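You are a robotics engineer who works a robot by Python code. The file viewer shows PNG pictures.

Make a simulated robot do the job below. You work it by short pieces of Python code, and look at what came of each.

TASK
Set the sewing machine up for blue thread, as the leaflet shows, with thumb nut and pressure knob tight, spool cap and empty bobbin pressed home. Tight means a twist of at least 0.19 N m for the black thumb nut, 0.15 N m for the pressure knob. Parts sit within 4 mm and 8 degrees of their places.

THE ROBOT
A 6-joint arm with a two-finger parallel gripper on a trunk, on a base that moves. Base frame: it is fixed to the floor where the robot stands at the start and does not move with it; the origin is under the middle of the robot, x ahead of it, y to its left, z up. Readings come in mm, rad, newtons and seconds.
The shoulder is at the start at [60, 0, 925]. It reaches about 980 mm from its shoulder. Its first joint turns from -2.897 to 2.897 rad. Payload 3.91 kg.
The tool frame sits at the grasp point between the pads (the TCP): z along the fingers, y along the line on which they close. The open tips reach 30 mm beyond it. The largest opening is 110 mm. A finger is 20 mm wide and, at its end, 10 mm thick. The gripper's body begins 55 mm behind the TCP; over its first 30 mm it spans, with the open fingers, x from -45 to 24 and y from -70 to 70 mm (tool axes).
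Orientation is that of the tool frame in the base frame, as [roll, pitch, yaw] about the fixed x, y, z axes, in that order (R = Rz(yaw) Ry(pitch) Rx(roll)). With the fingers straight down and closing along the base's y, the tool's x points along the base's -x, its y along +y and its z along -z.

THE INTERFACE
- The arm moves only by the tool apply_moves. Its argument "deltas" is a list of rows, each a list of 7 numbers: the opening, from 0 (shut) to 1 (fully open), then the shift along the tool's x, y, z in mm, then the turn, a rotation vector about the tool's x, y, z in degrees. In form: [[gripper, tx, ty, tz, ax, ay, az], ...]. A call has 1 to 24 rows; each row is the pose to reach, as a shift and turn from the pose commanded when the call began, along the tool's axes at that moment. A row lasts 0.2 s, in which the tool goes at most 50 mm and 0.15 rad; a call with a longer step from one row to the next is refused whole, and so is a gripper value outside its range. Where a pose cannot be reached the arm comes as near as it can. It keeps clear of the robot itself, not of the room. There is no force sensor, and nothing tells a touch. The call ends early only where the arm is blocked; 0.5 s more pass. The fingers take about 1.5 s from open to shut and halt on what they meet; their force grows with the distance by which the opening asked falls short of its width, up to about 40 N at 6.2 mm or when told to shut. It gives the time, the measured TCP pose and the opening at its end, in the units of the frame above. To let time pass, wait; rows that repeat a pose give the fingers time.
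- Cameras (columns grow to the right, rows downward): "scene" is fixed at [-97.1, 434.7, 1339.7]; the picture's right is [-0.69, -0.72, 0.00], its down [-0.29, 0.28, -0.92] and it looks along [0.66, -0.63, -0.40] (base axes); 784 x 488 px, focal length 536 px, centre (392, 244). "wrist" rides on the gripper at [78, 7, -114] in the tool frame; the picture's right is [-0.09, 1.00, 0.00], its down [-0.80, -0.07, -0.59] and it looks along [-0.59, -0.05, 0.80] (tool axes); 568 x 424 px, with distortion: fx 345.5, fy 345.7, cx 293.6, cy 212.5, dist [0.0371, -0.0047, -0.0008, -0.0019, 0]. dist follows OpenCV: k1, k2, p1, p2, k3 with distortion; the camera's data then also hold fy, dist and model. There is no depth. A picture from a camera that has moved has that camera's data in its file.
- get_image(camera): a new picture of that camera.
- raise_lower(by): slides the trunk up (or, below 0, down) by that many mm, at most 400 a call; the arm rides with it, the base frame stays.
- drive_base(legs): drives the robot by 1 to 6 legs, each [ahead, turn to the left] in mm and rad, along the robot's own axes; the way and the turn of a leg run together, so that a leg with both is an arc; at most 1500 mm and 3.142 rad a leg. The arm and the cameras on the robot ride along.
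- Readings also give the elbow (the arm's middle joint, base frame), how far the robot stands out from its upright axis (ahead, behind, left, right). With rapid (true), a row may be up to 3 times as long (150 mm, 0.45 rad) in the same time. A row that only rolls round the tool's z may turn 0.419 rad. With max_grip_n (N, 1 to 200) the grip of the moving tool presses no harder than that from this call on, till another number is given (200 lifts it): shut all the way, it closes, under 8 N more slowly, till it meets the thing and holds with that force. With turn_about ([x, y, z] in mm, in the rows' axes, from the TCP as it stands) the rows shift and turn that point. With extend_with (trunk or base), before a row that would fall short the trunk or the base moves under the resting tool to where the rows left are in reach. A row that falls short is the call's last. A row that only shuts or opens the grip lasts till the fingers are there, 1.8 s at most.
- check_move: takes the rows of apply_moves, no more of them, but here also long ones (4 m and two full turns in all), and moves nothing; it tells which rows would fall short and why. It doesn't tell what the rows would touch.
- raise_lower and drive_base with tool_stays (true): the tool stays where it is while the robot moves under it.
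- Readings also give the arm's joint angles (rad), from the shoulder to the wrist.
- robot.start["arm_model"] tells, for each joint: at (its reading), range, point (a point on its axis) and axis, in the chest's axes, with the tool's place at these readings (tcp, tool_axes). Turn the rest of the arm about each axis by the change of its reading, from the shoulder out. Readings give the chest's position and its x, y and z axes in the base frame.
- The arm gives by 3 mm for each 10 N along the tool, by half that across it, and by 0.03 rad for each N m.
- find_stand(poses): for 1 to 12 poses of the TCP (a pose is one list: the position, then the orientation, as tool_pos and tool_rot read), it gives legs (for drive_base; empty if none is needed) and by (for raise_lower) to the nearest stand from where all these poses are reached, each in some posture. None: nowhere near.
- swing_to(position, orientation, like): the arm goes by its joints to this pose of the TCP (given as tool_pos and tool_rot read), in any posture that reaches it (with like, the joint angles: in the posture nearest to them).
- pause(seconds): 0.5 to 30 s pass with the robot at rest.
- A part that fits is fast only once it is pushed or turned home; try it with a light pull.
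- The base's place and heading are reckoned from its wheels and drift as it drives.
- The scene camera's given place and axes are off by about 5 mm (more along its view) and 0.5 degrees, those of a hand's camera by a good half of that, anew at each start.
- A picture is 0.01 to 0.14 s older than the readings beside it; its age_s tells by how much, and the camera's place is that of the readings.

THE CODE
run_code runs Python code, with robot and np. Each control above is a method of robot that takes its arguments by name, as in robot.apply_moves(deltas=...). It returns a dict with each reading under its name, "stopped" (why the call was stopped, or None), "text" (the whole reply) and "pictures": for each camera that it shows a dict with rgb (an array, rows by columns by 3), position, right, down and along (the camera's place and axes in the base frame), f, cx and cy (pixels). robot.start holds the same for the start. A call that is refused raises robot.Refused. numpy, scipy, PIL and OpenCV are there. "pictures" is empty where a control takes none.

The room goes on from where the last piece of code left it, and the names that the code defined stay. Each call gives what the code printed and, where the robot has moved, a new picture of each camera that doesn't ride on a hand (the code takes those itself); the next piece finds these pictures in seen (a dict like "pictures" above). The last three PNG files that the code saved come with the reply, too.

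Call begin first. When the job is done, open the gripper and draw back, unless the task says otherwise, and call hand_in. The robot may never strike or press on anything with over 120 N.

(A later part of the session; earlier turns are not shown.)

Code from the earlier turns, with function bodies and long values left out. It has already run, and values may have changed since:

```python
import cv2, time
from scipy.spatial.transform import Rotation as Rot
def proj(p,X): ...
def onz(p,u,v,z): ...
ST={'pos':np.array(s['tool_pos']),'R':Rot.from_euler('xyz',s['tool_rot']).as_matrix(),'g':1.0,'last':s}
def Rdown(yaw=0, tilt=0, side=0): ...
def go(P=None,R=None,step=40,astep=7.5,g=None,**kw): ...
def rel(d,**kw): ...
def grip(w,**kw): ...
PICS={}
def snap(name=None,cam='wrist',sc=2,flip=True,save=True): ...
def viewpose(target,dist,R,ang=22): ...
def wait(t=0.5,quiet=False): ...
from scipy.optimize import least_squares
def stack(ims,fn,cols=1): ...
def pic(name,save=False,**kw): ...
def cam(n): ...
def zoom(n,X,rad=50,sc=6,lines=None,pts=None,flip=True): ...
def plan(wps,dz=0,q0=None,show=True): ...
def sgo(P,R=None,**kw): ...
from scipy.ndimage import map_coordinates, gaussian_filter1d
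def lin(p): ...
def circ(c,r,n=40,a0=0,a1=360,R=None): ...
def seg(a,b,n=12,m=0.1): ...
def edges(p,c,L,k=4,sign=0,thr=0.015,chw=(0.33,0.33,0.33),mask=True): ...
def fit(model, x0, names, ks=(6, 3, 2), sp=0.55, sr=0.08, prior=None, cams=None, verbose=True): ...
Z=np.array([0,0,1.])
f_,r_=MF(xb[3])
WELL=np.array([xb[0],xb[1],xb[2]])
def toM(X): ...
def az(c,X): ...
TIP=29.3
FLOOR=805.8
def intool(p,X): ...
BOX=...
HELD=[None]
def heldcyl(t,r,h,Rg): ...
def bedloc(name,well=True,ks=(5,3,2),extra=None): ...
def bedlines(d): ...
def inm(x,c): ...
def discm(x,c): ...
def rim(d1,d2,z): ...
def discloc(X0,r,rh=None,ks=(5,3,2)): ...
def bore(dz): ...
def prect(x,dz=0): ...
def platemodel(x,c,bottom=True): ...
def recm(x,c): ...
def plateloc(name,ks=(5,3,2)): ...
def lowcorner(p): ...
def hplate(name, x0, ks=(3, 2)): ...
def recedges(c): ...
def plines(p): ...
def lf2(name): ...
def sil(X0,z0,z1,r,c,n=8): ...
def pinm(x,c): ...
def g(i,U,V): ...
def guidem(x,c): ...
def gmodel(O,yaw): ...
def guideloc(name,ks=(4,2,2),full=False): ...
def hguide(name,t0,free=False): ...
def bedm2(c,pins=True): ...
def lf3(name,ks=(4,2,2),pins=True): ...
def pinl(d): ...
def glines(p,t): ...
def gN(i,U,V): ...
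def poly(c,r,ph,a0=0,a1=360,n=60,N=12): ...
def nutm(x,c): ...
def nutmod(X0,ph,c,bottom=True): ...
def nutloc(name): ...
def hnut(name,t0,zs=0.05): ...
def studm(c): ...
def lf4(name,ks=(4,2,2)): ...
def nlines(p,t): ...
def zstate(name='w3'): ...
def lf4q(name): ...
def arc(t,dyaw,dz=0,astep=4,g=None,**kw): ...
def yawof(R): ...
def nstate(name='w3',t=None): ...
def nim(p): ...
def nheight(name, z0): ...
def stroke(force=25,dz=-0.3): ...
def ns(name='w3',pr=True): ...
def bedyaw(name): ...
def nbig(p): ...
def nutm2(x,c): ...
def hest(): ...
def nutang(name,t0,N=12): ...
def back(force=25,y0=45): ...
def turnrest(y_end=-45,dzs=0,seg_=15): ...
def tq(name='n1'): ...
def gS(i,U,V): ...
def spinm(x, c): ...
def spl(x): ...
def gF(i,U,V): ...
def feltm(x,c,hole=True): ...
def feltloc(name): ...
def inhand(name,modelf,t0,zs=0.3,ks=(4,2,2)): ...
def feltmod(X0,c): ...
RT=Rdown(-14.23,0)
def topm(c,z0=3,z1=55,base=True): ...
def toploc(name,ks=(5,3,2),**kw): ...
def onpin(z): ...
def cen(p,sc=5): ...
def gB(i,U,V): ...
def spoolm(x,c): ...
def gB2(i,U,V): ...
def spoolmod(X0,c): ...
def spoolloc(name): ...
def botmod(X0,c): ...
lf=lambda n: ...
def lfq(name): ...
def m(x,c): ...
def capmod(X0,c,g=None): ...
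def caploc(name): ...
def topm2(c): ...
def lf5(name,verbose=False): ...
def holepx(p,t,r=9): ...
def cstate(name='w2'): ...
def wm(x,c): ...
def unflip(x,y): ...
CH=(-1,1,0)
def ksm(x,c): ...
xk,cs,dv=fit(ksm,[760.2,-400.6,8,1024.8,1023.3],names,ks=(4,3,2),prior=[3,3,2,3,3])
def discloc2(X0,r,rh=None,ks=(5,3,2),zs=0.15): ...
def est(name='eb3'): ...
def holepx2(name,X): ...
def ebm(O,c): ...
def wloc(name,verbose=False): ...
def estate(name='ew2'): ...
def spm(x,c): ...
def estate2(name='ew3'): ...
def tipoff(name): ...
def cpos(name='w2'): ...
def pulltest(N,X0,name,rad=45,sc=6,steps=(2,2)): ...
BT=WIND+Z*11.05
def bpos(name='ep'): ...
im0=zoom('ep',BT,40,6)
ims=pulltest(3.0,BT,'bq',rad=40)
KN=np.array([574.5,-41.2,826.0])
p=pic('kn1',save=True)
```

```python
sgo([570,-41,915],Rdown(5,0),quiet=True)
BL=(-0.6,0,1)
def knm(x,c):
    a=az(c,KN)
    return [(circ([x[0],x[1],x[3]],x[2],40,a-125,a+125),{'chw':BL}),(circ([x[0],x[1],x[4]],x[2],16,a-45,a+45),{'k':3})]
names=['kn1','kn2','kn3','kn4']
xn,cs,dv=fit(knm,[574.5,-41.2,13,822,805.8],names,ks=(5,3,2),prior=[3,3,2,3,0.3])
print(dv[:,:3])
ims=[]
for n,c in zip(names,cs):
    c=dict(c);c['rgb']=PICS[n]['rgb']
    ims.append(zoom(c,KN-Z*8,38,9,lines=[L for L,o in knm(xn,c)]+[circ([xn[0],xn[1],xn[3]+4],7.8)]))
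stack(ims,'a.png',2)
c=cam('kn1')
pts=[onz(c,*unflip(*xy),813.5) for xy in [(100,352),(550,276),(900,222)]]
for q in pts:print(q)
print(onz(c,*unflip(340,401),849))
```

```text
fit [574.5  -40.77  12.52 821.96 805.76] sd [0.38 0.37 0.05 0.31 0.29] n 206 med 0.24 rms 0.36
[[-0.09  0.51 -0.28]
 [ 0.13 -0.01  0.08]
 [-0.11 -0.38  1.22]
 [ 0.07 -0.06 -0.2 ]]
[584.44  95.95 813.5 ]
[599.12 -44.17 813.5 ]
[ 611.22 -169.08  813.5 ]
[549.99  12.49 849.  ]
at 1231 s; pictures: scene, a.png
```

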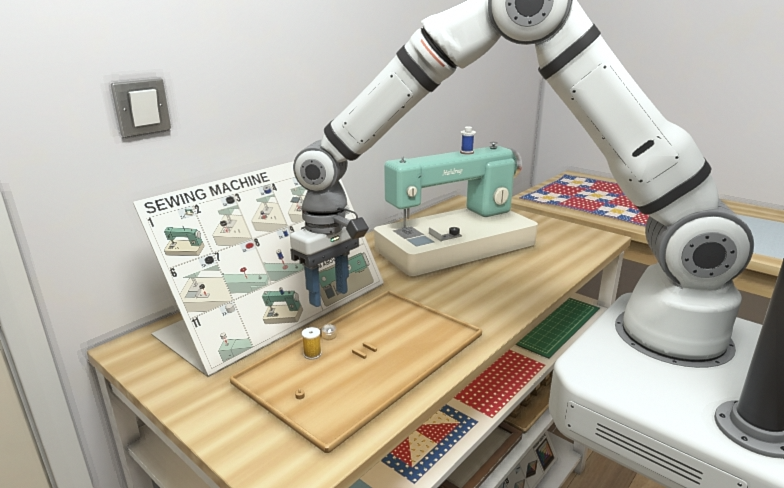

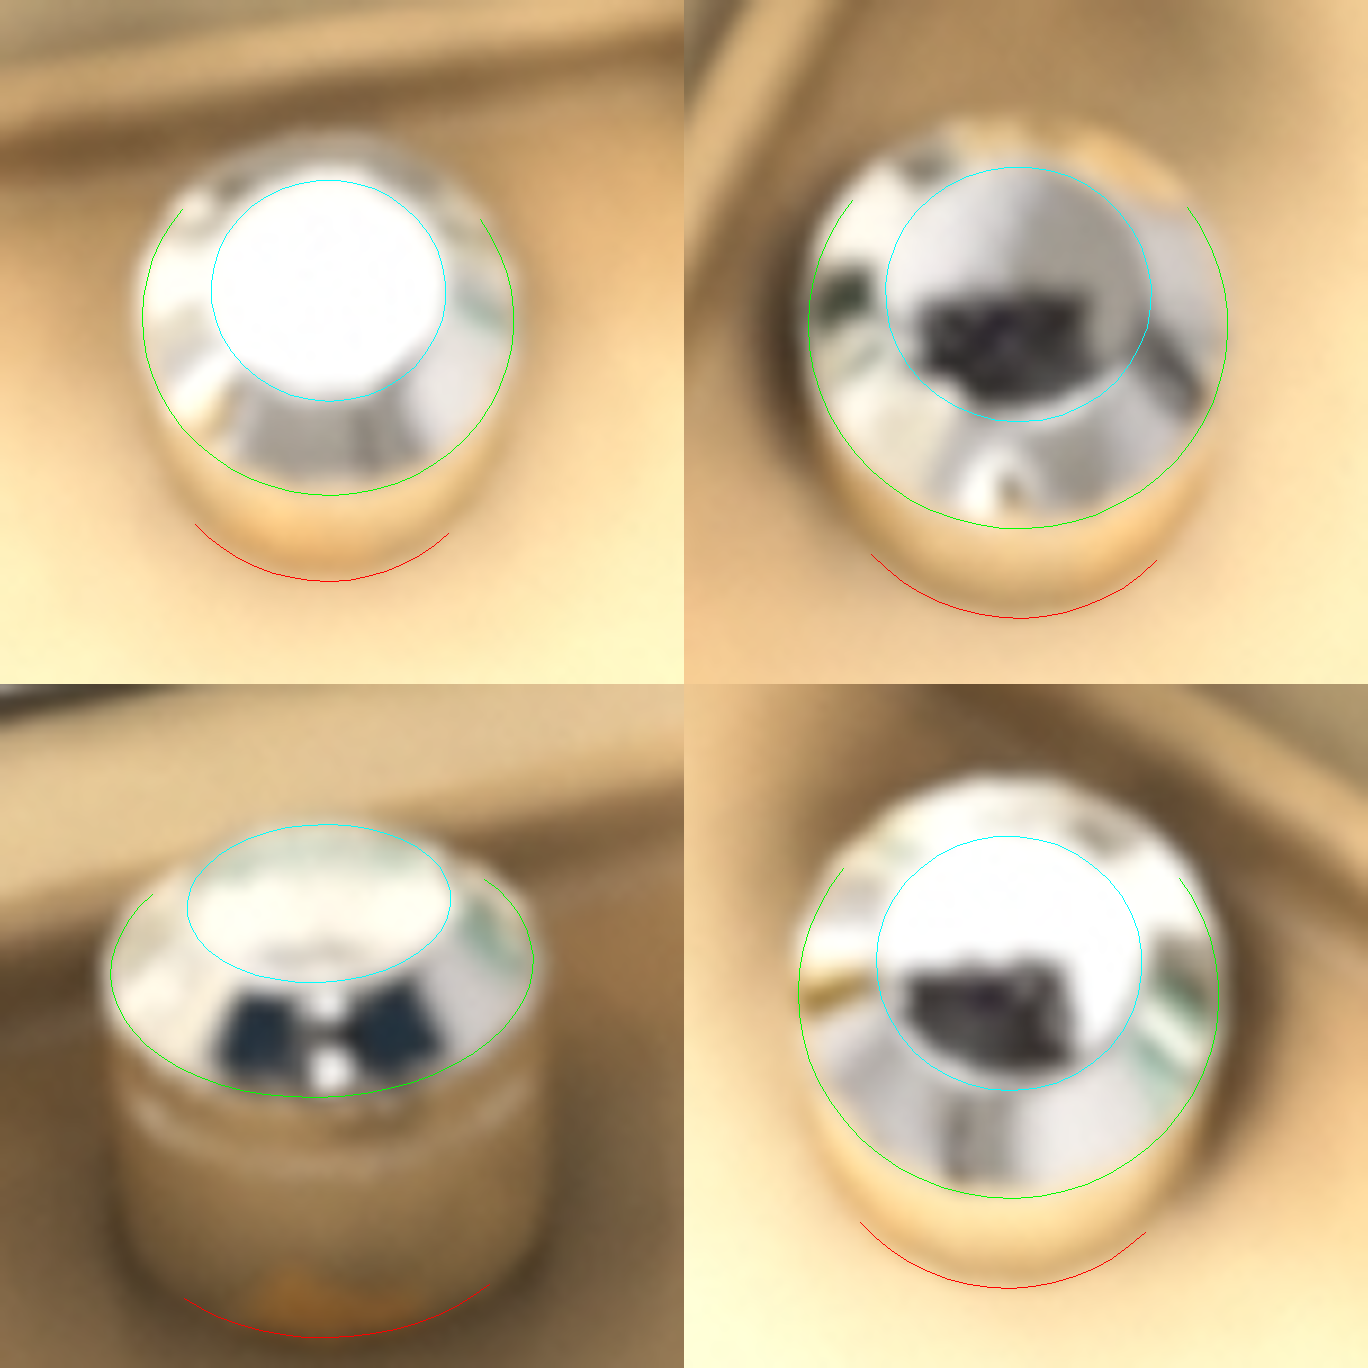

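```python
RK=Rdown(-4,0);KS=np.array([574.55,-40.8,822.1]);KR=12.6;KH=16.3
def knl(O,c):
    a=az(c,O)
    return [(circ(O,KR,40,a-125,a+125),{'chw':BL}),(circ(O-Z*KH,KR,16,a-45,a+45),{'k':3})]
def kloc(name):
    x_,_,_=fit(lambda x,c:knl(KS+x,c),[0,0,0],[name],sp=0,ks=(5,3,2),prior=[2,2,0.15],verbose=False);return x_
def kest(name='kn5'):
    p=pic(name);d=kloc(name);t_=intool(p,KS+d);print('shoulder in tool',t_,'low',round(lowcorner(p)-FLOOR,2),'lag',ST['pos']-p['tool'][0],'w',p['w']);return p,t_
grip(34,quiet=True)
sgo([KS[0],KS[1],FLOOR+TIP+50],RK,step=15,quiet=True);p,t_=kest()
rel(RK@np.array([t_[0],t_[1],0])*0.7+[0,0,-24],step=10,quiet=True);p,t_=kest()
stack([zoom('kn5',KS,100,4,lines=[L for L,o in knl(KS+kloc('kn5'),cam('kn5'))])],'a.png')
```

```text
shoulder in tool [ 0.03  0.58 62.27] low 49.21 lag [0.36 0.25 0.75] w 34.3
shoulder in tool [ 0.67 -0.49 39.65] low 26.48 lag [-0.04  0.42 -0.54] w 34.3
at 1234 s; pictures: scene, a.png
```

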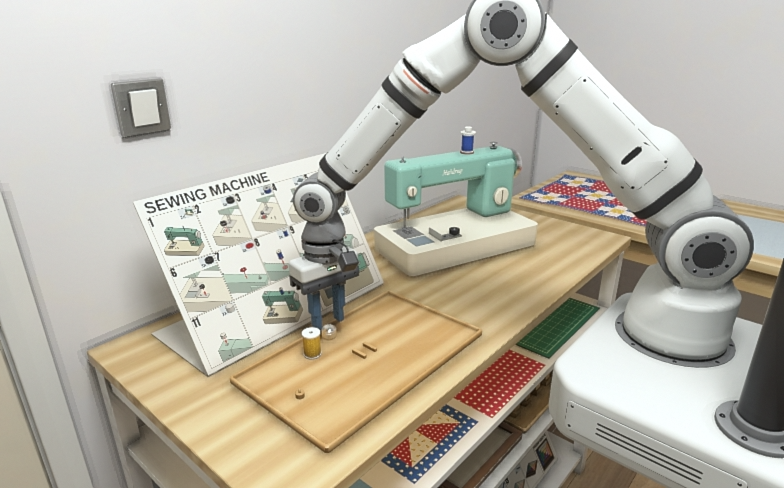

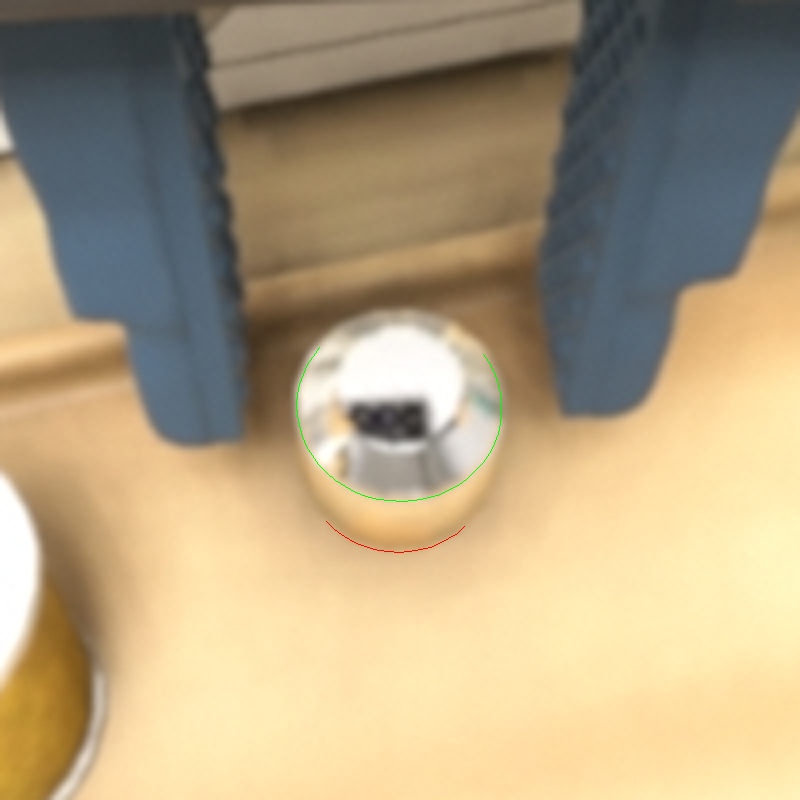

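```python
rel(RK@np.array([t_[0],t_[1],0])*0.5+[0,0,-16],step=8,quiet=True);p,t_=kest()
rel(RK@np.array([t_[0],t_[1],0])*0.5+[0,0,(FLOOR+TIP+2)-ST['pos'][2]],step=4,quiet=True);p,t_=kest()
im0=zoom('kn5',KS,70,5,lines=[L for L,o in knl(KS+kloc('kn5'),cam('kn5'))])
if np.abs(t_[:2]).max()<1.3:
    grip(0,max_grip_n=25);p,t_=kest('kn6')
    stack([im0,zoom('kn6',KS,70,5,lines=[L for L,o in knl(KS+kloc('kn6'),cam('kn6'))])],'a.png',2)
```

```text
shoulder in tool [ 0.42 -1.12 22.84] low 9.77 lag [-0.05 -0.69  0.16] w 34.3
shoulder in tool [-0.96 -0.3  15.81] low 2.8 lag [ 0.78 -0.09 -0.85] w 34.3
 t 1237.9 pos [573.3 -40.7 837.7] dP [-0.66  0.46  0.6 ] dR [-0.08  0.18  0.18] w 24.8 stop None
shoulder in tool [-0.68  0.1  15.57] low 2.55 lag [ 0.78  0.11 -0.6 ] w 24.8
at 1238 s; pictures: scene, a.png
```

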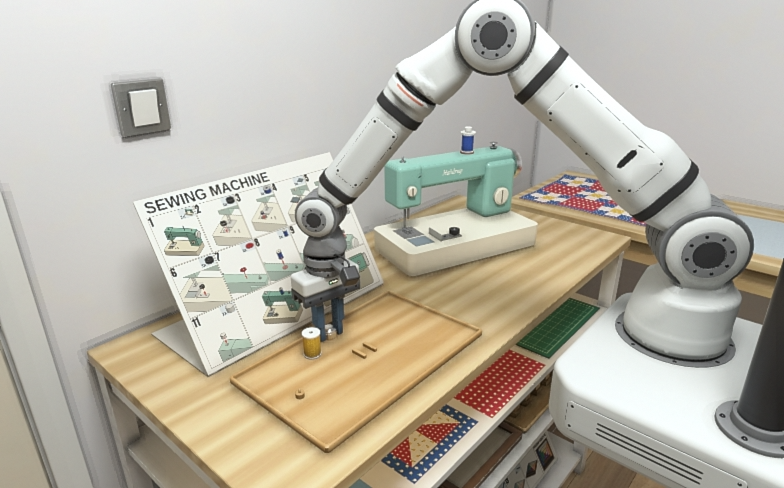

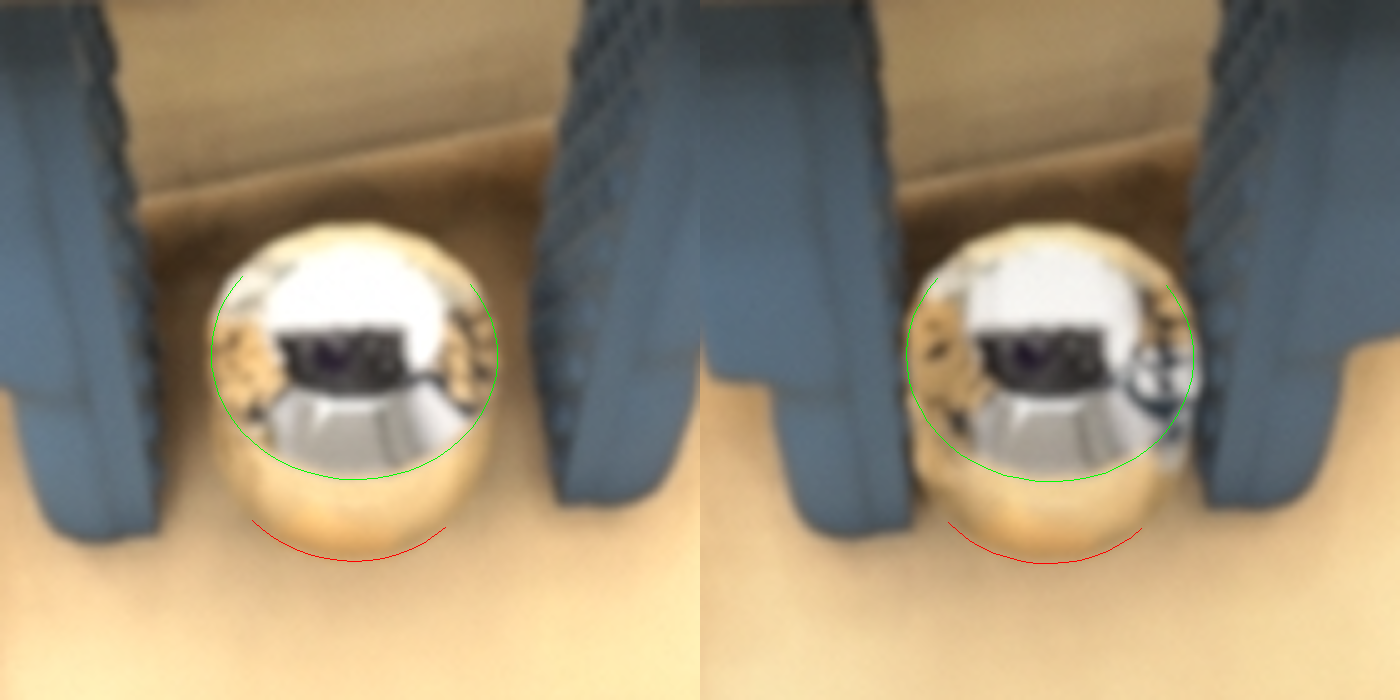

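```python
rel([0,0,8],step=4,quiet=True);rel([0,0,60],step=15,quiet=True)
p=pic('kn7');print(p['w'])
sgo([520,-80,1000],RK,quiet=True);sgo([540,-330,1160],RT,quiet=True)
sgo([755,-399,1150],RT,quiet=True);sgo([760,-400.3,1105],RT,step=15,quiet=True)
p=pic('kw1');print(p['w'])
t0=np.array([-0.9,0,15.6])
def knh(O,c,r=12.9):
    a=az(c,O)
    return [(circ(O,r,16,a+135,a+225),{'k':3,'mask':False}),(circ(O,r,16,a-45,a+45),{'k':3,'mask':False}),(circ(O-Z*KH,r,16,a-45,a+45),{'k':3,'mask':False})]
ims=[]
for n in ['kn6','kn7','kw1']:
    t_=inhand(n,knh,t0,zs=0.1);print(n,t_)
    pp=PICS[n];X=pp['tool'][0]+pp['tool'][1]@t_
    ims.append(zoom(n,X-Z*12,55,6,lines=[L for L,o in knh(X,cam(n))]))
stack(ims,'a.png',3)
```

```text
24.8
24.8
kn6 [-1.09 -0.18 15.62]
kn7 [-1.24 -0.07 15.64]
kw1 [-1.31 -0.1  15.67]
at 1247 s; pictures: scene, a.png
```

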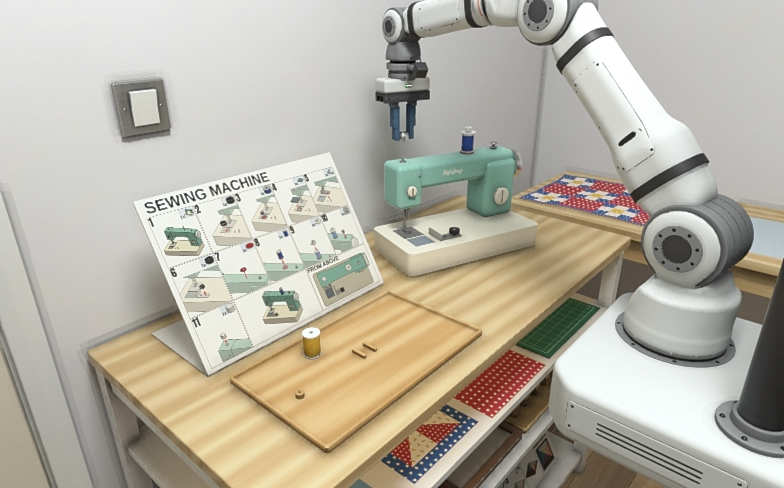

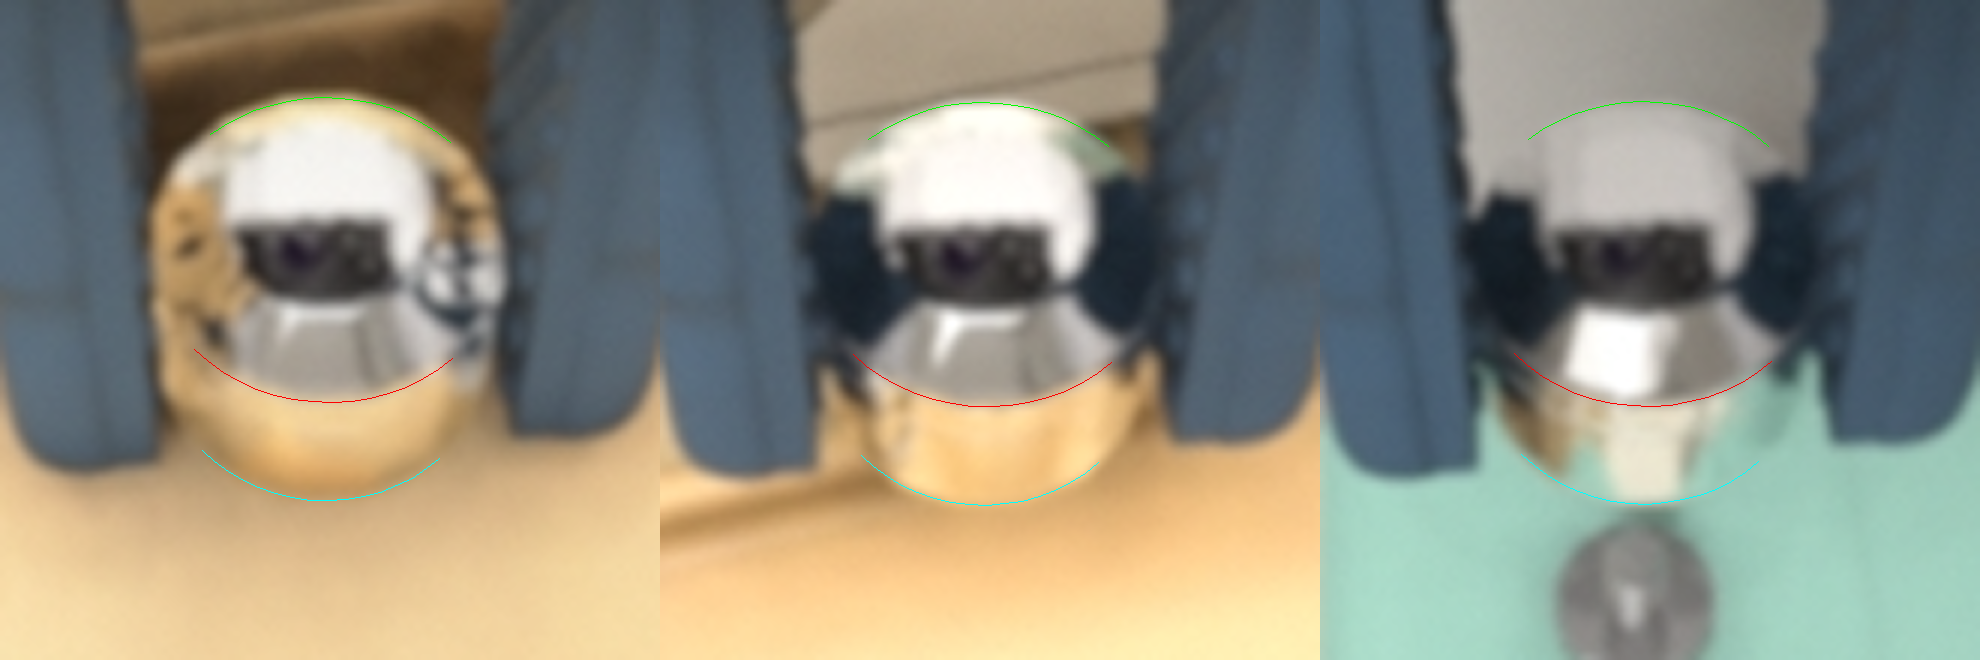

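```python
tN=np.array([-1.2,-0.12,15.6]);tNb=tN+[0,0,KH]
HELD[0]=heldcyl(tN,13.3,KH+0.3,RT)
xk0=xk.copy()
def sloc(name,verbose=False):
    x_,_,_=fit(lambda x,c:[(L+x,o) for L,o in ksm(xk0,c)],[0,0,0],[name],sp=0,ks=(5,3,2),prior=[1.5,1.5,0.15],verbose=verbose);return x_
KST=np.array([xk0[0],xk0[1],xk0[3]])
def nstate(name='kw2',locf=None):
    p=pic(name);d=(locf or sloc)(name);X=p['tool'][0]+p['tool'][1]@tNb-d
    lag=ST['pos']+ST['R']@tNb-X
    print('gap %.1f'%(X[2]-KST[2]),'xy',(X-KST)[:2],'d',d,'cmd-true',lag,'w',p['w']);return X,lag
X,lag=nstate('kw2')
rel(np.r_[(KST-X)[:2]*0.8,-16],step=8,quiet=True);X,lag=nstate('kw3')
rel(np.r_[(KST-X)[:2]*0.6,-9],step=5,quiet=True);X,lag=nstate('kw4')
p=snap('kw4s');
stack([zoom(n,KST+Z*12,50,7,lines=[L+sloc(n) for L,o in ksm(xk0,cam(n))]) for n in ['kw3','kw4']],'a.png',2)
```

```text
gap 47.4 xy [ 1.51 -0.64] d [ 0.12 -0.48  0.04] cmd-true [-0.4   0.23 -0.44] w 24.8
gap 30.0 xy [0.42 0.17] d [-0.4   0.11 -0.  ] cmd-true [-0.52 -0.06  0.97] w 24.8
gap 21.0 xy [0.54 0.51] d [ 0.2   0.44 -0.  ] cmd-true [-0.89 -0.5   0.93] w 24.8
at 1250 s; pictures: scene, kw4s.png, a.png
```

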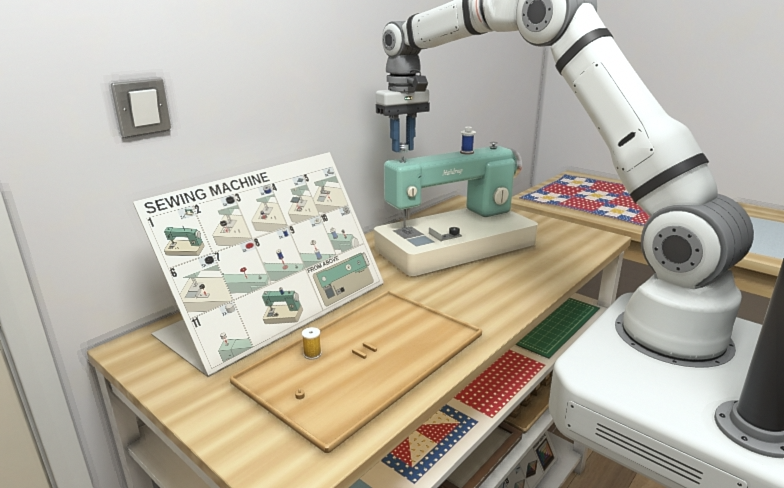

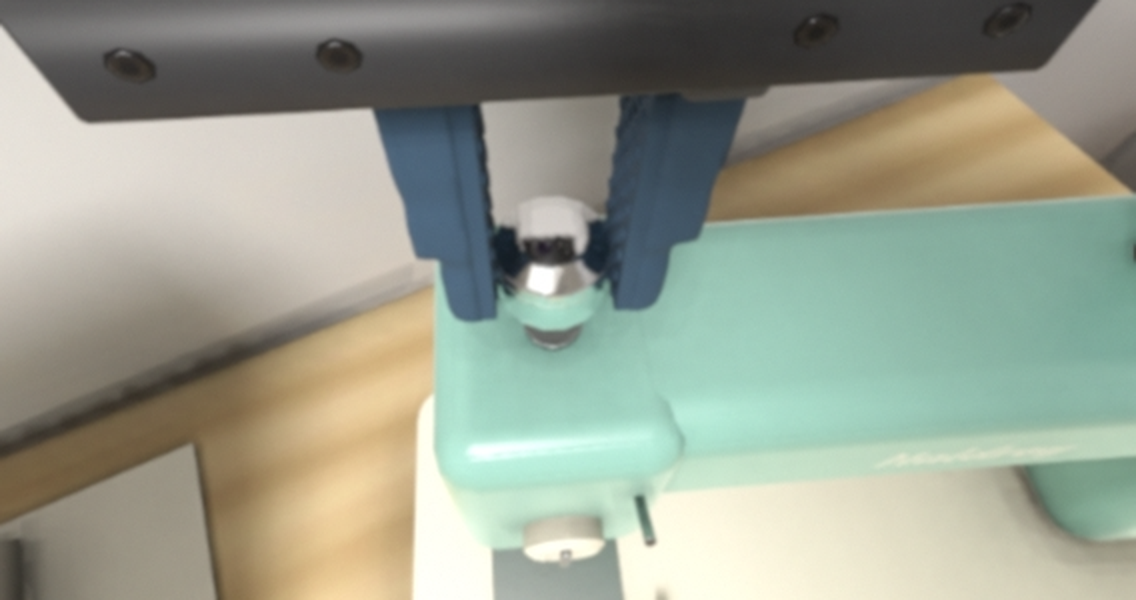

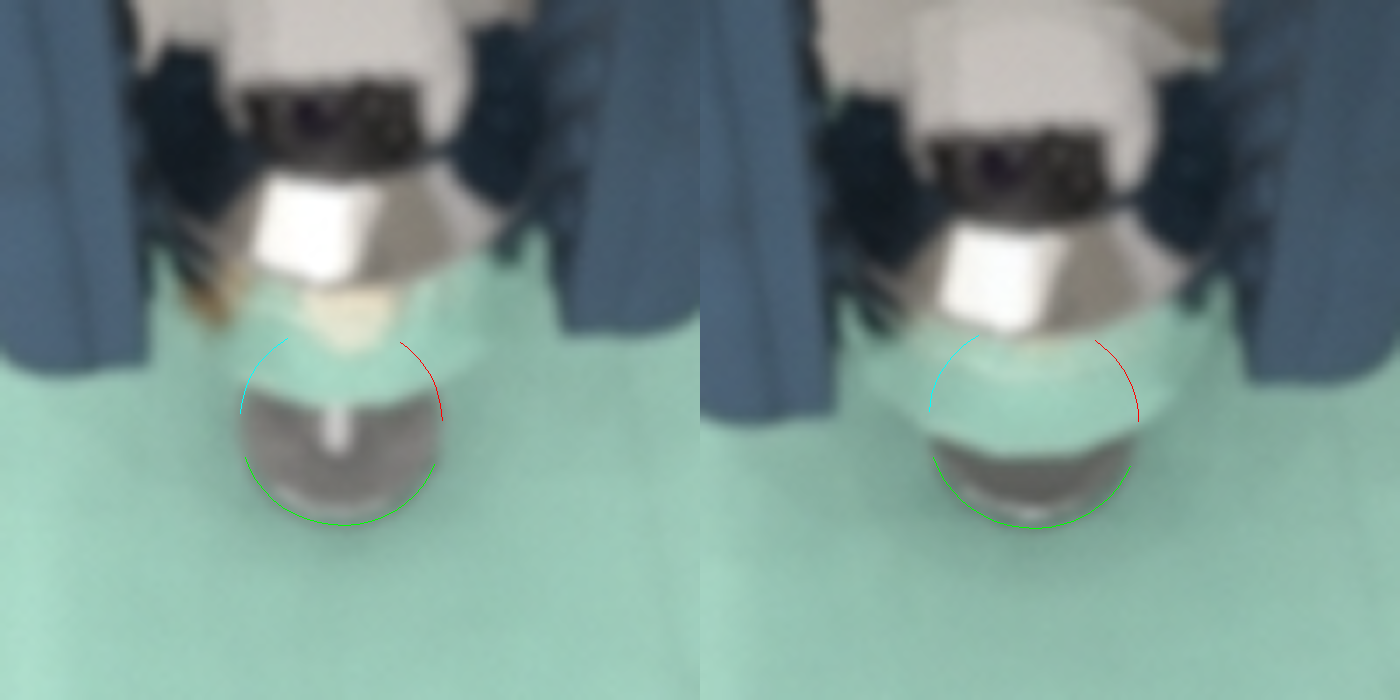

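```python
c=cam('kw4');d4=sloc('kw4')
def backline(pa,pb,z,n=20):
    A=onz(c,*unflip(*pa),z);B=onz(c,*unflip(*pb),z);L=seg(A,B,n,0)
    ed=edges(PICS['kw4'],c,L,k=5,chw=CH,thr=0.005,mask=False)
    Q=np.array([onz(c,*e_[1],z) for e_ in ed])-d4
    m=Q.mean(0);u=np.linalg.svd(Q-m)[2][0];s=(Q-m)@u;print(len(Q),'rms',np.linalg.norm(Q-m-np.outer(s,u),axis=1).std().round(2),toM(m))
    return seg(m+u*s.min(),m+u*s.max(),n,0)
Lb=backline((730,222),(900,210),1021.5);Ll=backline((436,335),(436,385),1012.)
def lloc(name,verbose=False):
    x_,_,_=fit(lambda x,c:[(Lb+x,{'chw':CH,'thr':0.005}),(Ll+x,{'chw':CH,'thr':0.005,'mask':False})],[0,0,0],[name],sp=0,ks=(5,3,2),prior=[1.5,1.5,0.05],verbose=verbose);return x_
for n in ['ks1','ks2','kw1','kw2','kw3','kw4']:
    h=HELD[0]
    if n[:2]=='ks':HELD[0]=None
    print(n,sloc(n),lloc(n));HELD[0]=h
```

```text
20 rms 0.04 [110.37  80.59 162.93]
20 rms 0.01 [ 78.88 -33.26 153.43]
ks1 [-0.49 -0.8   0.02] [-0.21 -0.83 -0.  ]
ks2 [ 0.3  -0.33  0.03] [ 0.29 -0.25  0.  ]
kw1 [ 0.13 -0.49  0.04] [ 0.58 -0.47  0.  ]
kw2 [ 0.12 -0.48  0.04] [ 0.6  -0.46  0.  ]
kw3 [-0.4   0.11 -0.  ] [-0.42  0.02 -0.  ]
kw4 [ 0.2   0.44 -0.  ] [0.2  0.44 0.  ]
at 1250 s; pictures: none, as the robot has not moved
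```

```python
rel([0.1,-0.2,-5],step=3,quiet=True);X,lag=nstate('kw5',lloc);print(sloc('kw5'))
rel(np.r_[(KST-X)[:2]*0.6,-2.5],quiet=True);X,lag=nstate('kw5',lloc);print(sloc('kw5'))
stack([zoom('kw5',KST+Z*12,50,7)],'a.png',1)
```

```text
gap 16.9 xy [0.11 0.59] d [0.3  0.18 0.  ] cmd-true [-0.36 -0.79  0.11] w 24.8
[ 0.09  0.36 -0.  ]
gap 15.1 xy [-0.12 -0.05] d [0.81 1.27 0.  ] cmd-true [-0.19 -0.51 -0.67] w 24.8
[ 0. -0.  0.]
at 1253 s; pictures: scene, a.png
```

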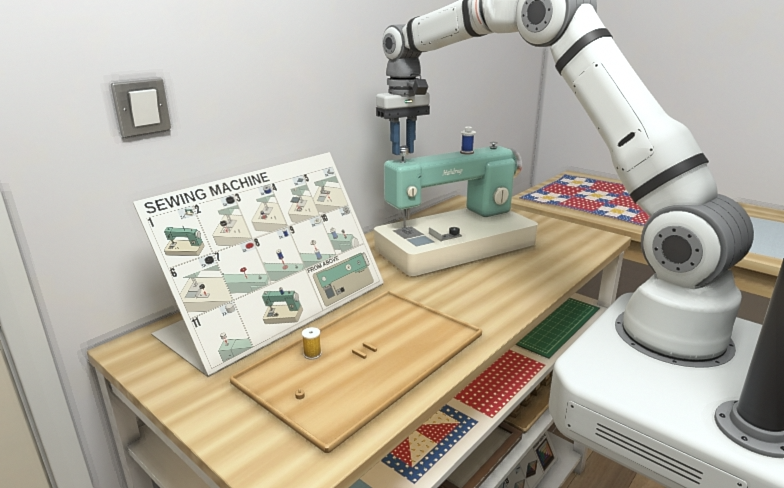

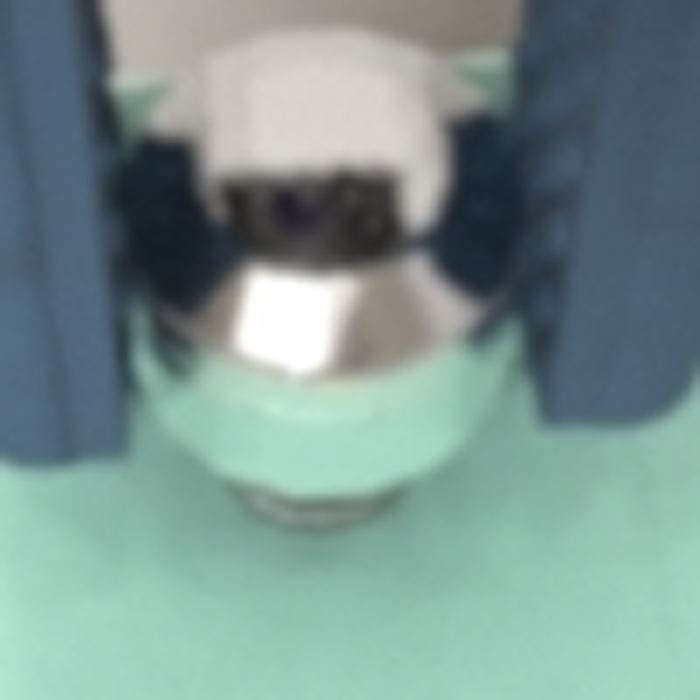

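```python
ims=[]
for i in range(7):
    rel([0,0,-2],quiet=True);X,lag=nstate('kw6',lloc);print('   inhand',inhand('kw6',knh,tN,zs=0.05));ims.append(zoom('kw6',KST+Z*16,45,4))
    if lag[2]<-1.8:break
stack(ims,'a.png',4)
```

```text
gap 12.3 xy [ 0.64 -0.05] d [ 0.71 -0.15  0.  ] cmd-true [-0.96 -0.5   0.14] w 24.8
   inhand [-1.29 -0.02 15.62]
gap 11.0 xy [-0.1  -0.02] d [ 0.63 -0.64  0.  ] cmd-true [-0.22 -0.54 -0.53] w 24.8
   inhand [-1.33 -0.07 15.62]
gap 7.5 xy [ 1.02 -0.  ] d [-0.04  0.21 -0.  ] cmd-true [-1.34 -0.55  0.92] w 24.8
   inhand [-1.32 -0.01 15.61]
gap 5.8 xy [1.16 0.03] d [-1.17 -0.05 -0.  ] cmd-true [-1.48 -0.58  0.66] w 24.8
   inhand [-1.28  0.04 15.62]
gap 3.1 xy [ 0.75 -0.28] d [-0.69  0.6  -0.  ] cmd-true [-1.06 -0.27  1.38] w 24.8
   inhand [-1.3  -0.04 15.63]
gap 3.1 xy [ 0.77 -0.26] d [-0.75  0.63 -0.  ] cmd-true [-1.08 -0.29 -0.62] w 24.8
   inhand [-1.3  -0.04 15.63]
gap 3.1 xy [ 0.73 -0.27] d [-0.48  0.42 -0.  ] cmd-true [-1.05 -0.29 -2.67] w 24.8
   inhand [-1.29 -0.05 15.63]
at 1260 s; pictures: scene, a.png
```

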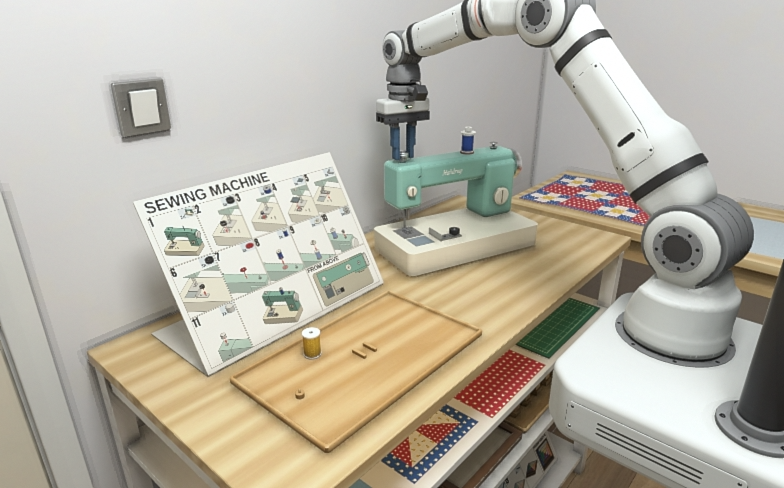

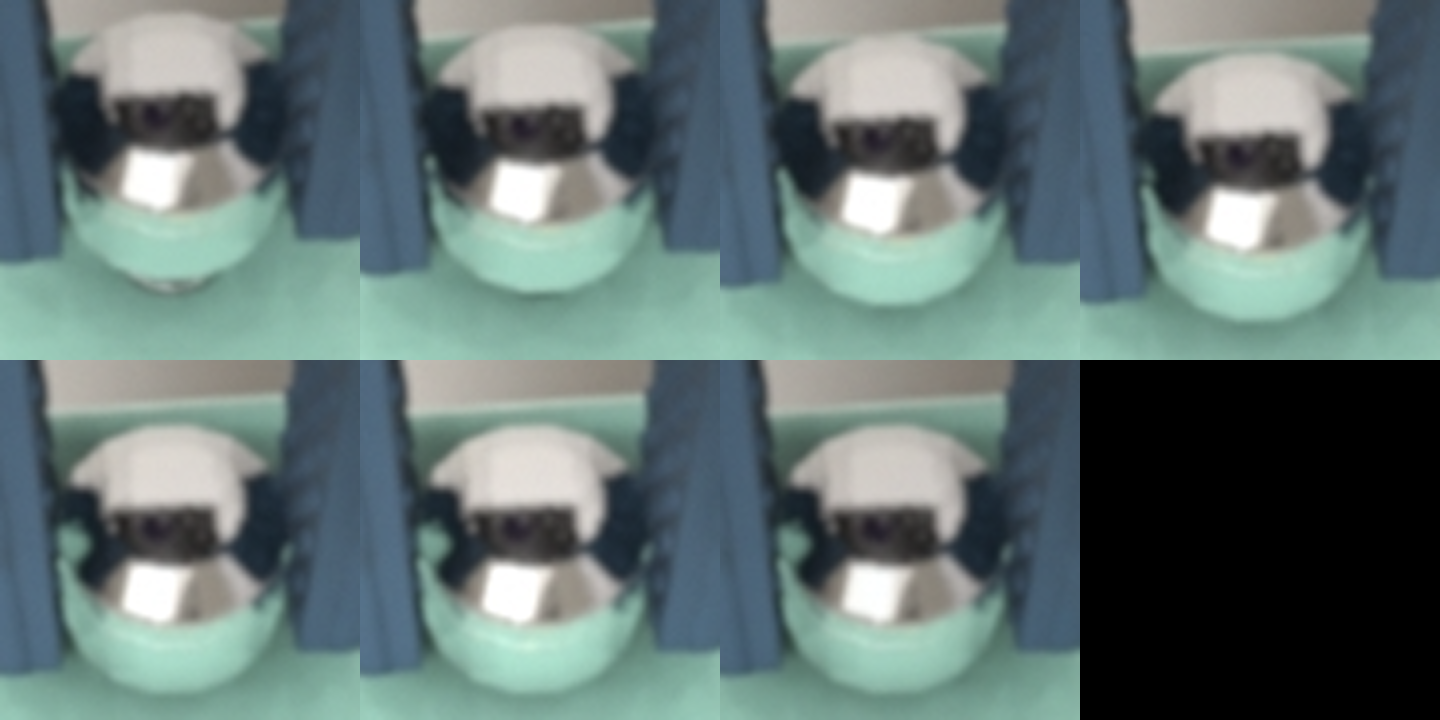

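```python
def kst(name='kq',pr=True):
    p=pic(name);P,R_=p['tool']
    yl=(yawof(R_)-yawof(ST['R'])+180)%360-180
    h=HELD[0];t_=inhand(name,knh,tN,zs=0.05)
    o=ST['pos']-P
    if pr:print('yaw %.1f ylag %.2f'%(yawof(ST['R']),yl),'z %.1f'%(P[2]-KST[2]-tNb[2]),'cmd-read',o,'inhand',t_,'w',p['w'],'q7',p['q'][6])
    return p,yl,t_
rel([0.2,0,1.3],quiet=True);p,yl,t_=kst();ims=[zoom('kq',KST+Z*16,45,4)]
for i in range(3):
    arc(tN,-28,-0.08,astep=4);p,yl,t_=kst();ims.append(zoom('kq',KST+Z*16,45,4))
    if yl>0.7:break
stack(ims,'a.png',4)
```

```text
yaw -14.2 ylag -0.06 z 3.1 cmd-read [-0.4  -0.72 -1.36] inhand [-1.31 -0.05 15.63] w 24.8 q7 0.19
yaw -42.2 ylag 0.28 z 3.3 cmd-read [-0.51 -0.86 -1.64] inhand [-1.27 -0.34 15.63] w 24.8 q7 0.674
yaw -70.2 ylag -0.19 z 3.2 cmd-read [-0.71 -1.32 -1.64] inhand [-1.26 -0.24 15.63] w 24.8 q7 1.168
yaw -98.2 ylag 0.27 z 2.7 cmd-read [-0.17 -0.69 -1.18] inhand [-1.25 -0.18 15.63] w 24.8 q7 1.649
at 1268 s; pictures: scene, a.png
```

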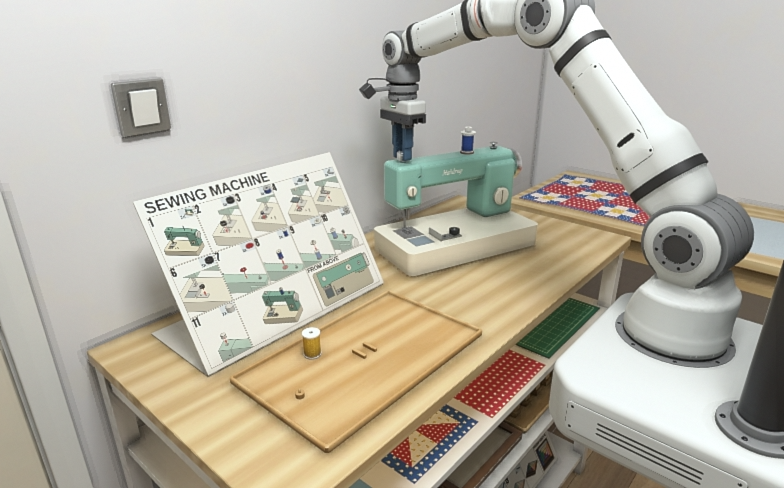

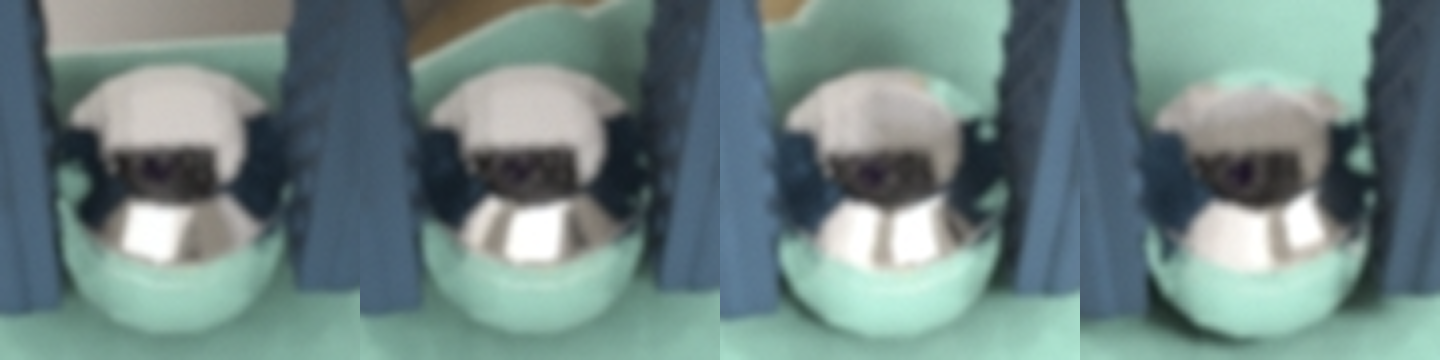

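```python
AX=(ST['pos']+ST['R']@tN)[:2]+[-0.1,0.3];print(AX)
KT=[84.]
rel([0,0,1.4],quiet=True)
grip(34,max_grip_n=200,quiet=True);HELD[0]=None
ZC=[ST['pos'][2]];print(ZC)
tN=np.array([0,-0.12,15.6]);tNb=tN+[0,0,KH]
def goyaw(yw,z=None,astep=8):
    R_=Rdown(yw,0);z=ZC[0] if z is None else z
    P=np.r_[AX-(R_@tN)[:2],z]
    return go(P,R_,astep=astep,quiet=True)
def kheight(name='kh',show=False):
    p=pic(name);d=lloc(name);c=cam(name)
    O=np.r_[KST[:2]+d[:2],0]
    m=lambda x,c:knh(O+[x[0],x[1],x[2]],c)[:2]
    z0=KST[2]+KH+HK[0]
    x_,_,_=fit(m,[0,0,z0],[name],sp=0,ks=(5,3,2),prior=[0.02,0.5,3],verbose=False)
    HK[0]=x_[2]-KH-KST[2];t_=intool(p,O+x_)
    print('turned %.0f  knob gap %.2f'%(KT[0],HK[0]),'dy %.2f'%x_[1],'in tool',t_,'d',d);return O+x_,t_
HK=[3.5]
goyaw(-14.23);X,t_=kheight()
stack([zoom('kh',KST+Z*16,55,7,lines=[L for L,o in knh(X,cam('kh'))])],'a.png')
```

```text
[ 759.81 -400.56]
[np.float64(1060.9600000000003)]
turned 84  knob gap 3.91 dy -0.01 in tool [ 0.55 -0.32 14.23] d [-0.33 -0.11 -0.  ]
at 1272 s; pictures: scene, a.png
```

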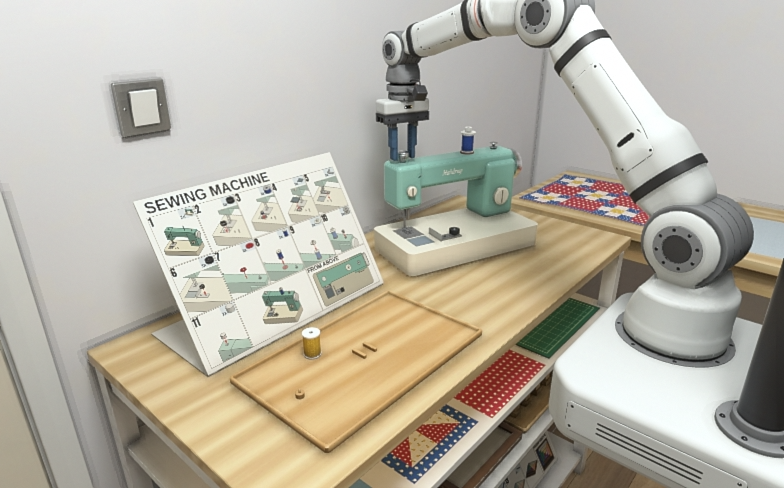

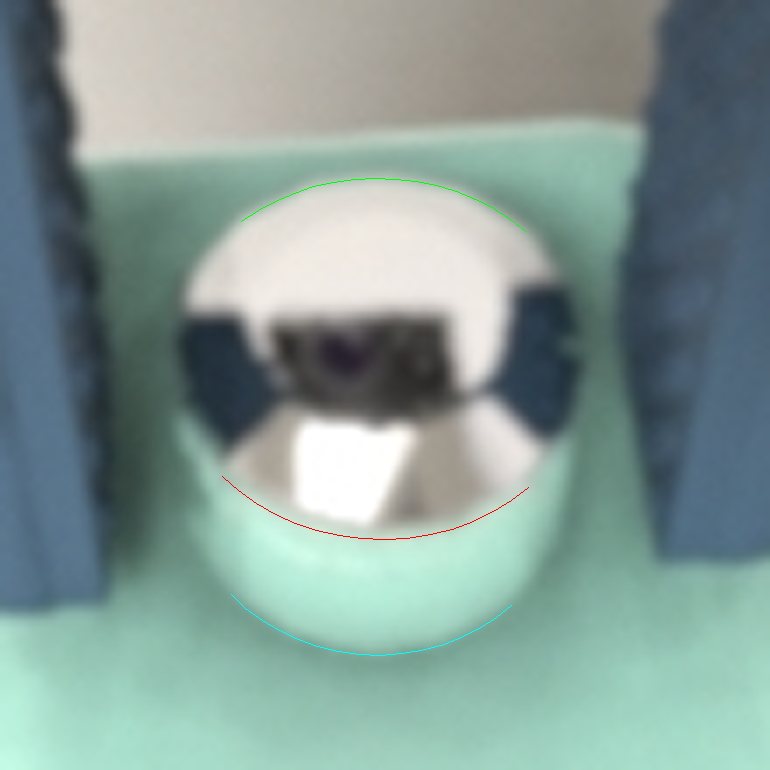

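```python
def kstroke(y0=71,y1=-99,force=20,nseg=4,lim=0.62):
    goyaw(y0);grip(0,max_grip_n=force,quiet=True);wait(0.5,True)
    log=[];stop=False
    for i in range(nseg):
        da=(y1-y0)/nseg
        arc(tN,da,da/360.,astep=5);p,yl,t_=kst(pr=False);o=ST['pos']-p['tool'][0];log.append([yl,*o,t_[0],p['w']])
        KT[0]+=-da;ZC[0]+=da/360.
        if yl>lim:stop=True;break
    L=np.array(log);print('ylag',L[:,0],'side',L[:,1:4].mean(0),'tx',L[:,4],'w',L[-1,5])
    return stop
def krel():
    grip(34,max_grip_n=200,quiet=True);goyaw(-14.23);return kheight()
for k in range(2):
    s=kstroke()
    if s:print('resists');break
    X,t_=krel()
```

```text
ylag [-0.23 -0.09  0.16 -0.  ] side [0.61 0.03 0.12] tx [-1.16 -1.15 -1.19 -1.08] w 24.9
turned 254  knob gap 3.47 dy -0.06 in tool [ 1.35  0.37 14.38] d [-0.92  0.05 -0.  ]
ylag [-0.12 -0.32  0.05 -0.2 ] side [-0.52 -0.25 -1.14] tx [-0.81 -0.7  -0.78 -0.7 ] w 24.9
turned 424  knob gap 2.84 dy 0.03 in tool [ 0.48  0.28 14.76] d [0.02 0.02 0.  ]
at 1310 s; pictures: scene
```

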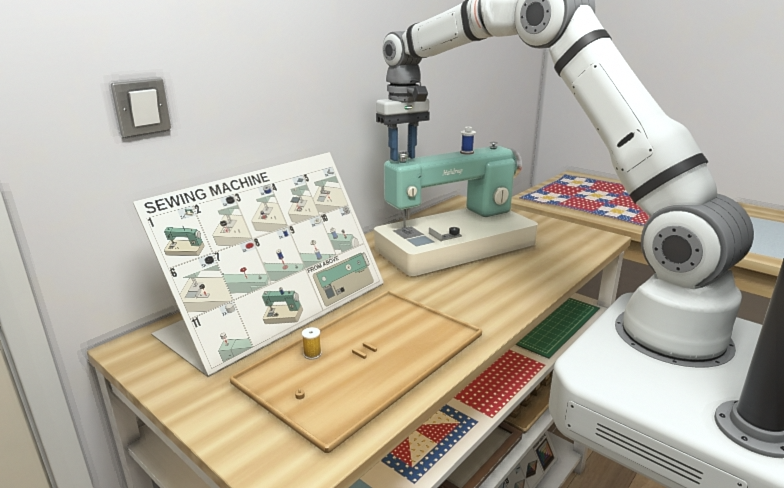

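```python
tN=np.array([0,-0.12,14.5]);tNb=tN+[0,0,KH]
for k in range(3):
    s=kstroke()
    if s:print('resists');break
    X,t_=krel()
```

```text
ylag [-0.16  0.1  -0.07 -0.06] side [-0.43 -0.22  0.18] tx [-0.45 -0.39 -0.42 -0.16] w 25.1
turned 594  knob gap 2.43 dy 0.11 in tool [ 0.52  0.39 13.82] d [-0.43  0.16 -0.  ]
ylag [-0.11  0.09 -0.03 -0.29] side [-0.39 -0.58  0.78] tx [0.13 0.12 0.07 0.18] w 25.3
turned 764  knob gap 2.17 dy 0.02 in tool [ 0.69  0.19 14.31] d [-0.47 -0.28 -0.  ]
ylag [-0.04 -0.11  0.07 -0.23] side [-0.04 -0.75 -0.96] tx [0.24 0.17 0.09 0.27] w 24.7
turned 934  knob gap 1.58 dy 0.04 in tool [ 0.87 -0.25 13.83] d [-0.68  0.54 -0.  ]
at 1366 s; pictures: scene
```

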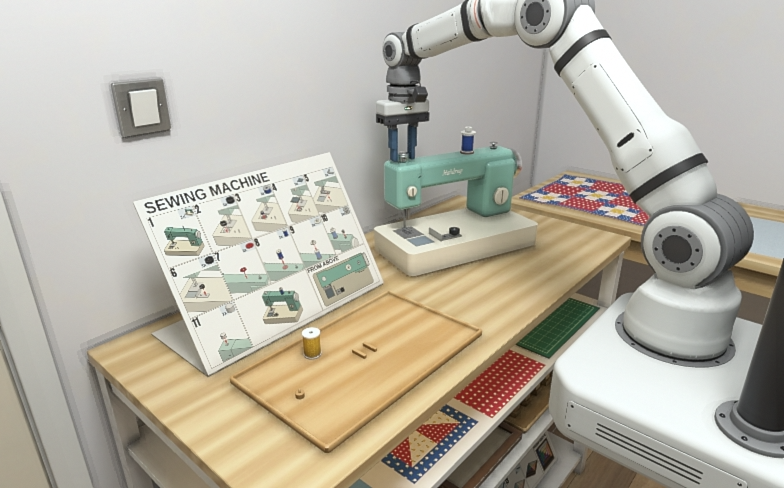

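```python
def raydirs(c,uv):
    K=np.array([[c['f'],0,c['cx']],[0,c['fy'],c['cy']],[0,0,1]])
    n=cv2.undistortPoints(uv.reshape(-1,1,2).astype(np.float64),K,np.array(c['dist']))[:,0]
    D_=n[:,:1]*c['right']+n[:,1:]*c['down']+c['along'];return D_/np.linalg.norm(D_,axis=1)[:,None]
def cast(c,uv):
    D_=raydirs(c,uv);o=c['position'];t=np.where(D_[:,2]<-1e-3,(800-o[2])/np.minimum(D_[:,2],-1e-3),3000)
    t=np.minimum(t,np.where(D_[:,0]>1e-3,(915-o[0])/np.maximum(D_[:,0],1e-3),3000))
    om=np.array([(o-WELL)@f_,(o-WELL)@r_,o[2]-WELL[2]]);Dm=np.stack([D_@f_,D_@r_,D_[:,2]],1)
    for b_ in [BOX['head'],BOX['arm'],BOX['col'],(-45,140,-60,310,-58,0),(66,98,165,197,166,224)]:
        lo=np.array(b_[0::2])-3;hi=np.array(b_[1::2])+[3,3,0]
        t1=(lo-om)/Dm;t2=(hi-om)/Dm;tn=np.minimum(t1,t2).max(1);tf=np.maximum(t1,t2).min(1)
        t=np.where((tn<tf)&(tn>0),np.minimum(t,tn),t)
    return o+D_*t[:,None]
def camdelta(n0,n1,verbose=False):
    p0,p1=PICS[n0],PICS[n1];c=cam(n0)
    def prep(p):
        g=cv2.GaussianBlur(np.log(lin(p)+0.02).astype(np.float32),(0,0),1.0)
        return g-cv2.GaussianBlur(g,(0,0),5)
    g0,g1=prep(p0),prep(p1)
    mag=np.sqrt((cv2.Sobel(g0,cv2.CV_32F,1,0)**2+cv2.Sobel(g0,cv2.CV_32F,0,1)**2).sum(2))
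    m=np.zeros(mag.shape,bool);m[8:228,8:-8]=True;m[115:,195:395]=False
    vv,uu=np.where(m&(mag>np.percentile(mag[m],88)));uv=np.stack([uu,vv],1).astype(float)
    X=cast(c,uv);T0=p0['tool'][0];I0=g0[vv,uu]
    def rs(x):
        R_=Rot.from_rotvec(np.radians(x[3:6])).as_matrix()
        q=proj(c,(X-T0-x[:3])@R_+T0)
        I1=np.stack([map_coordinates(g1[...,k],[q[:,1],q[:,0]],order=1,mode='nearest') for k in range(3)],1)
        return np.r_[(I1-I0).ravel()/0.02,x[:3]/0.2,x[3:5]/0.02]
    so=least_squares(rs,np.zeros(6)+1e-3,loss='soft_l1',x_scale=[1,1,1,.2,.2,.2],diff_step=None,max_nfev=25)
    return so.x
def spring(tag='sp'):
    pa=pic(tag+'a');grip(34,max_grip_n=200,quiet=True);pb=pic(tag+'b')
    x=camdelta(tag+'a',tag+'b')
    print('spring-back: vision yaw %.2f'%x[5],'(%.2f Nm)'%(-np.radians(x[5])/0.03),'shift',x[:3],'tilt',x[3:5],'| read yaw %.2f'%(yawof(pb['tool'][1])-yawof(pa['tool'][1])),'dq7',round(pb['q'][6]-pa['q'][6],3))
    return x
s=kstroke();x=spring();snap('spv')
goyaw(-14.23);X,t_=kheight()
```

```text
ylag [ 0.33 -0.14  0.04 -0.1 ] side [-0.   -0.11 -0.51] tx [0.36 0.43 0.28 0.54] w 24.8
spring-back: vision yaw -0.00 (0.00 Nm) shift [0.02 0.38 0.02] tilt [0.1  0.01] | read yaw -0.05 dq7 0.002
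turned 1104  knob gap 1.23 dy 0.03 in tool [ 1.25  0.4  14.87] d [-0.45 -0.01 -0.  ]
at 1387 s; pictures: scene, spv.png
```

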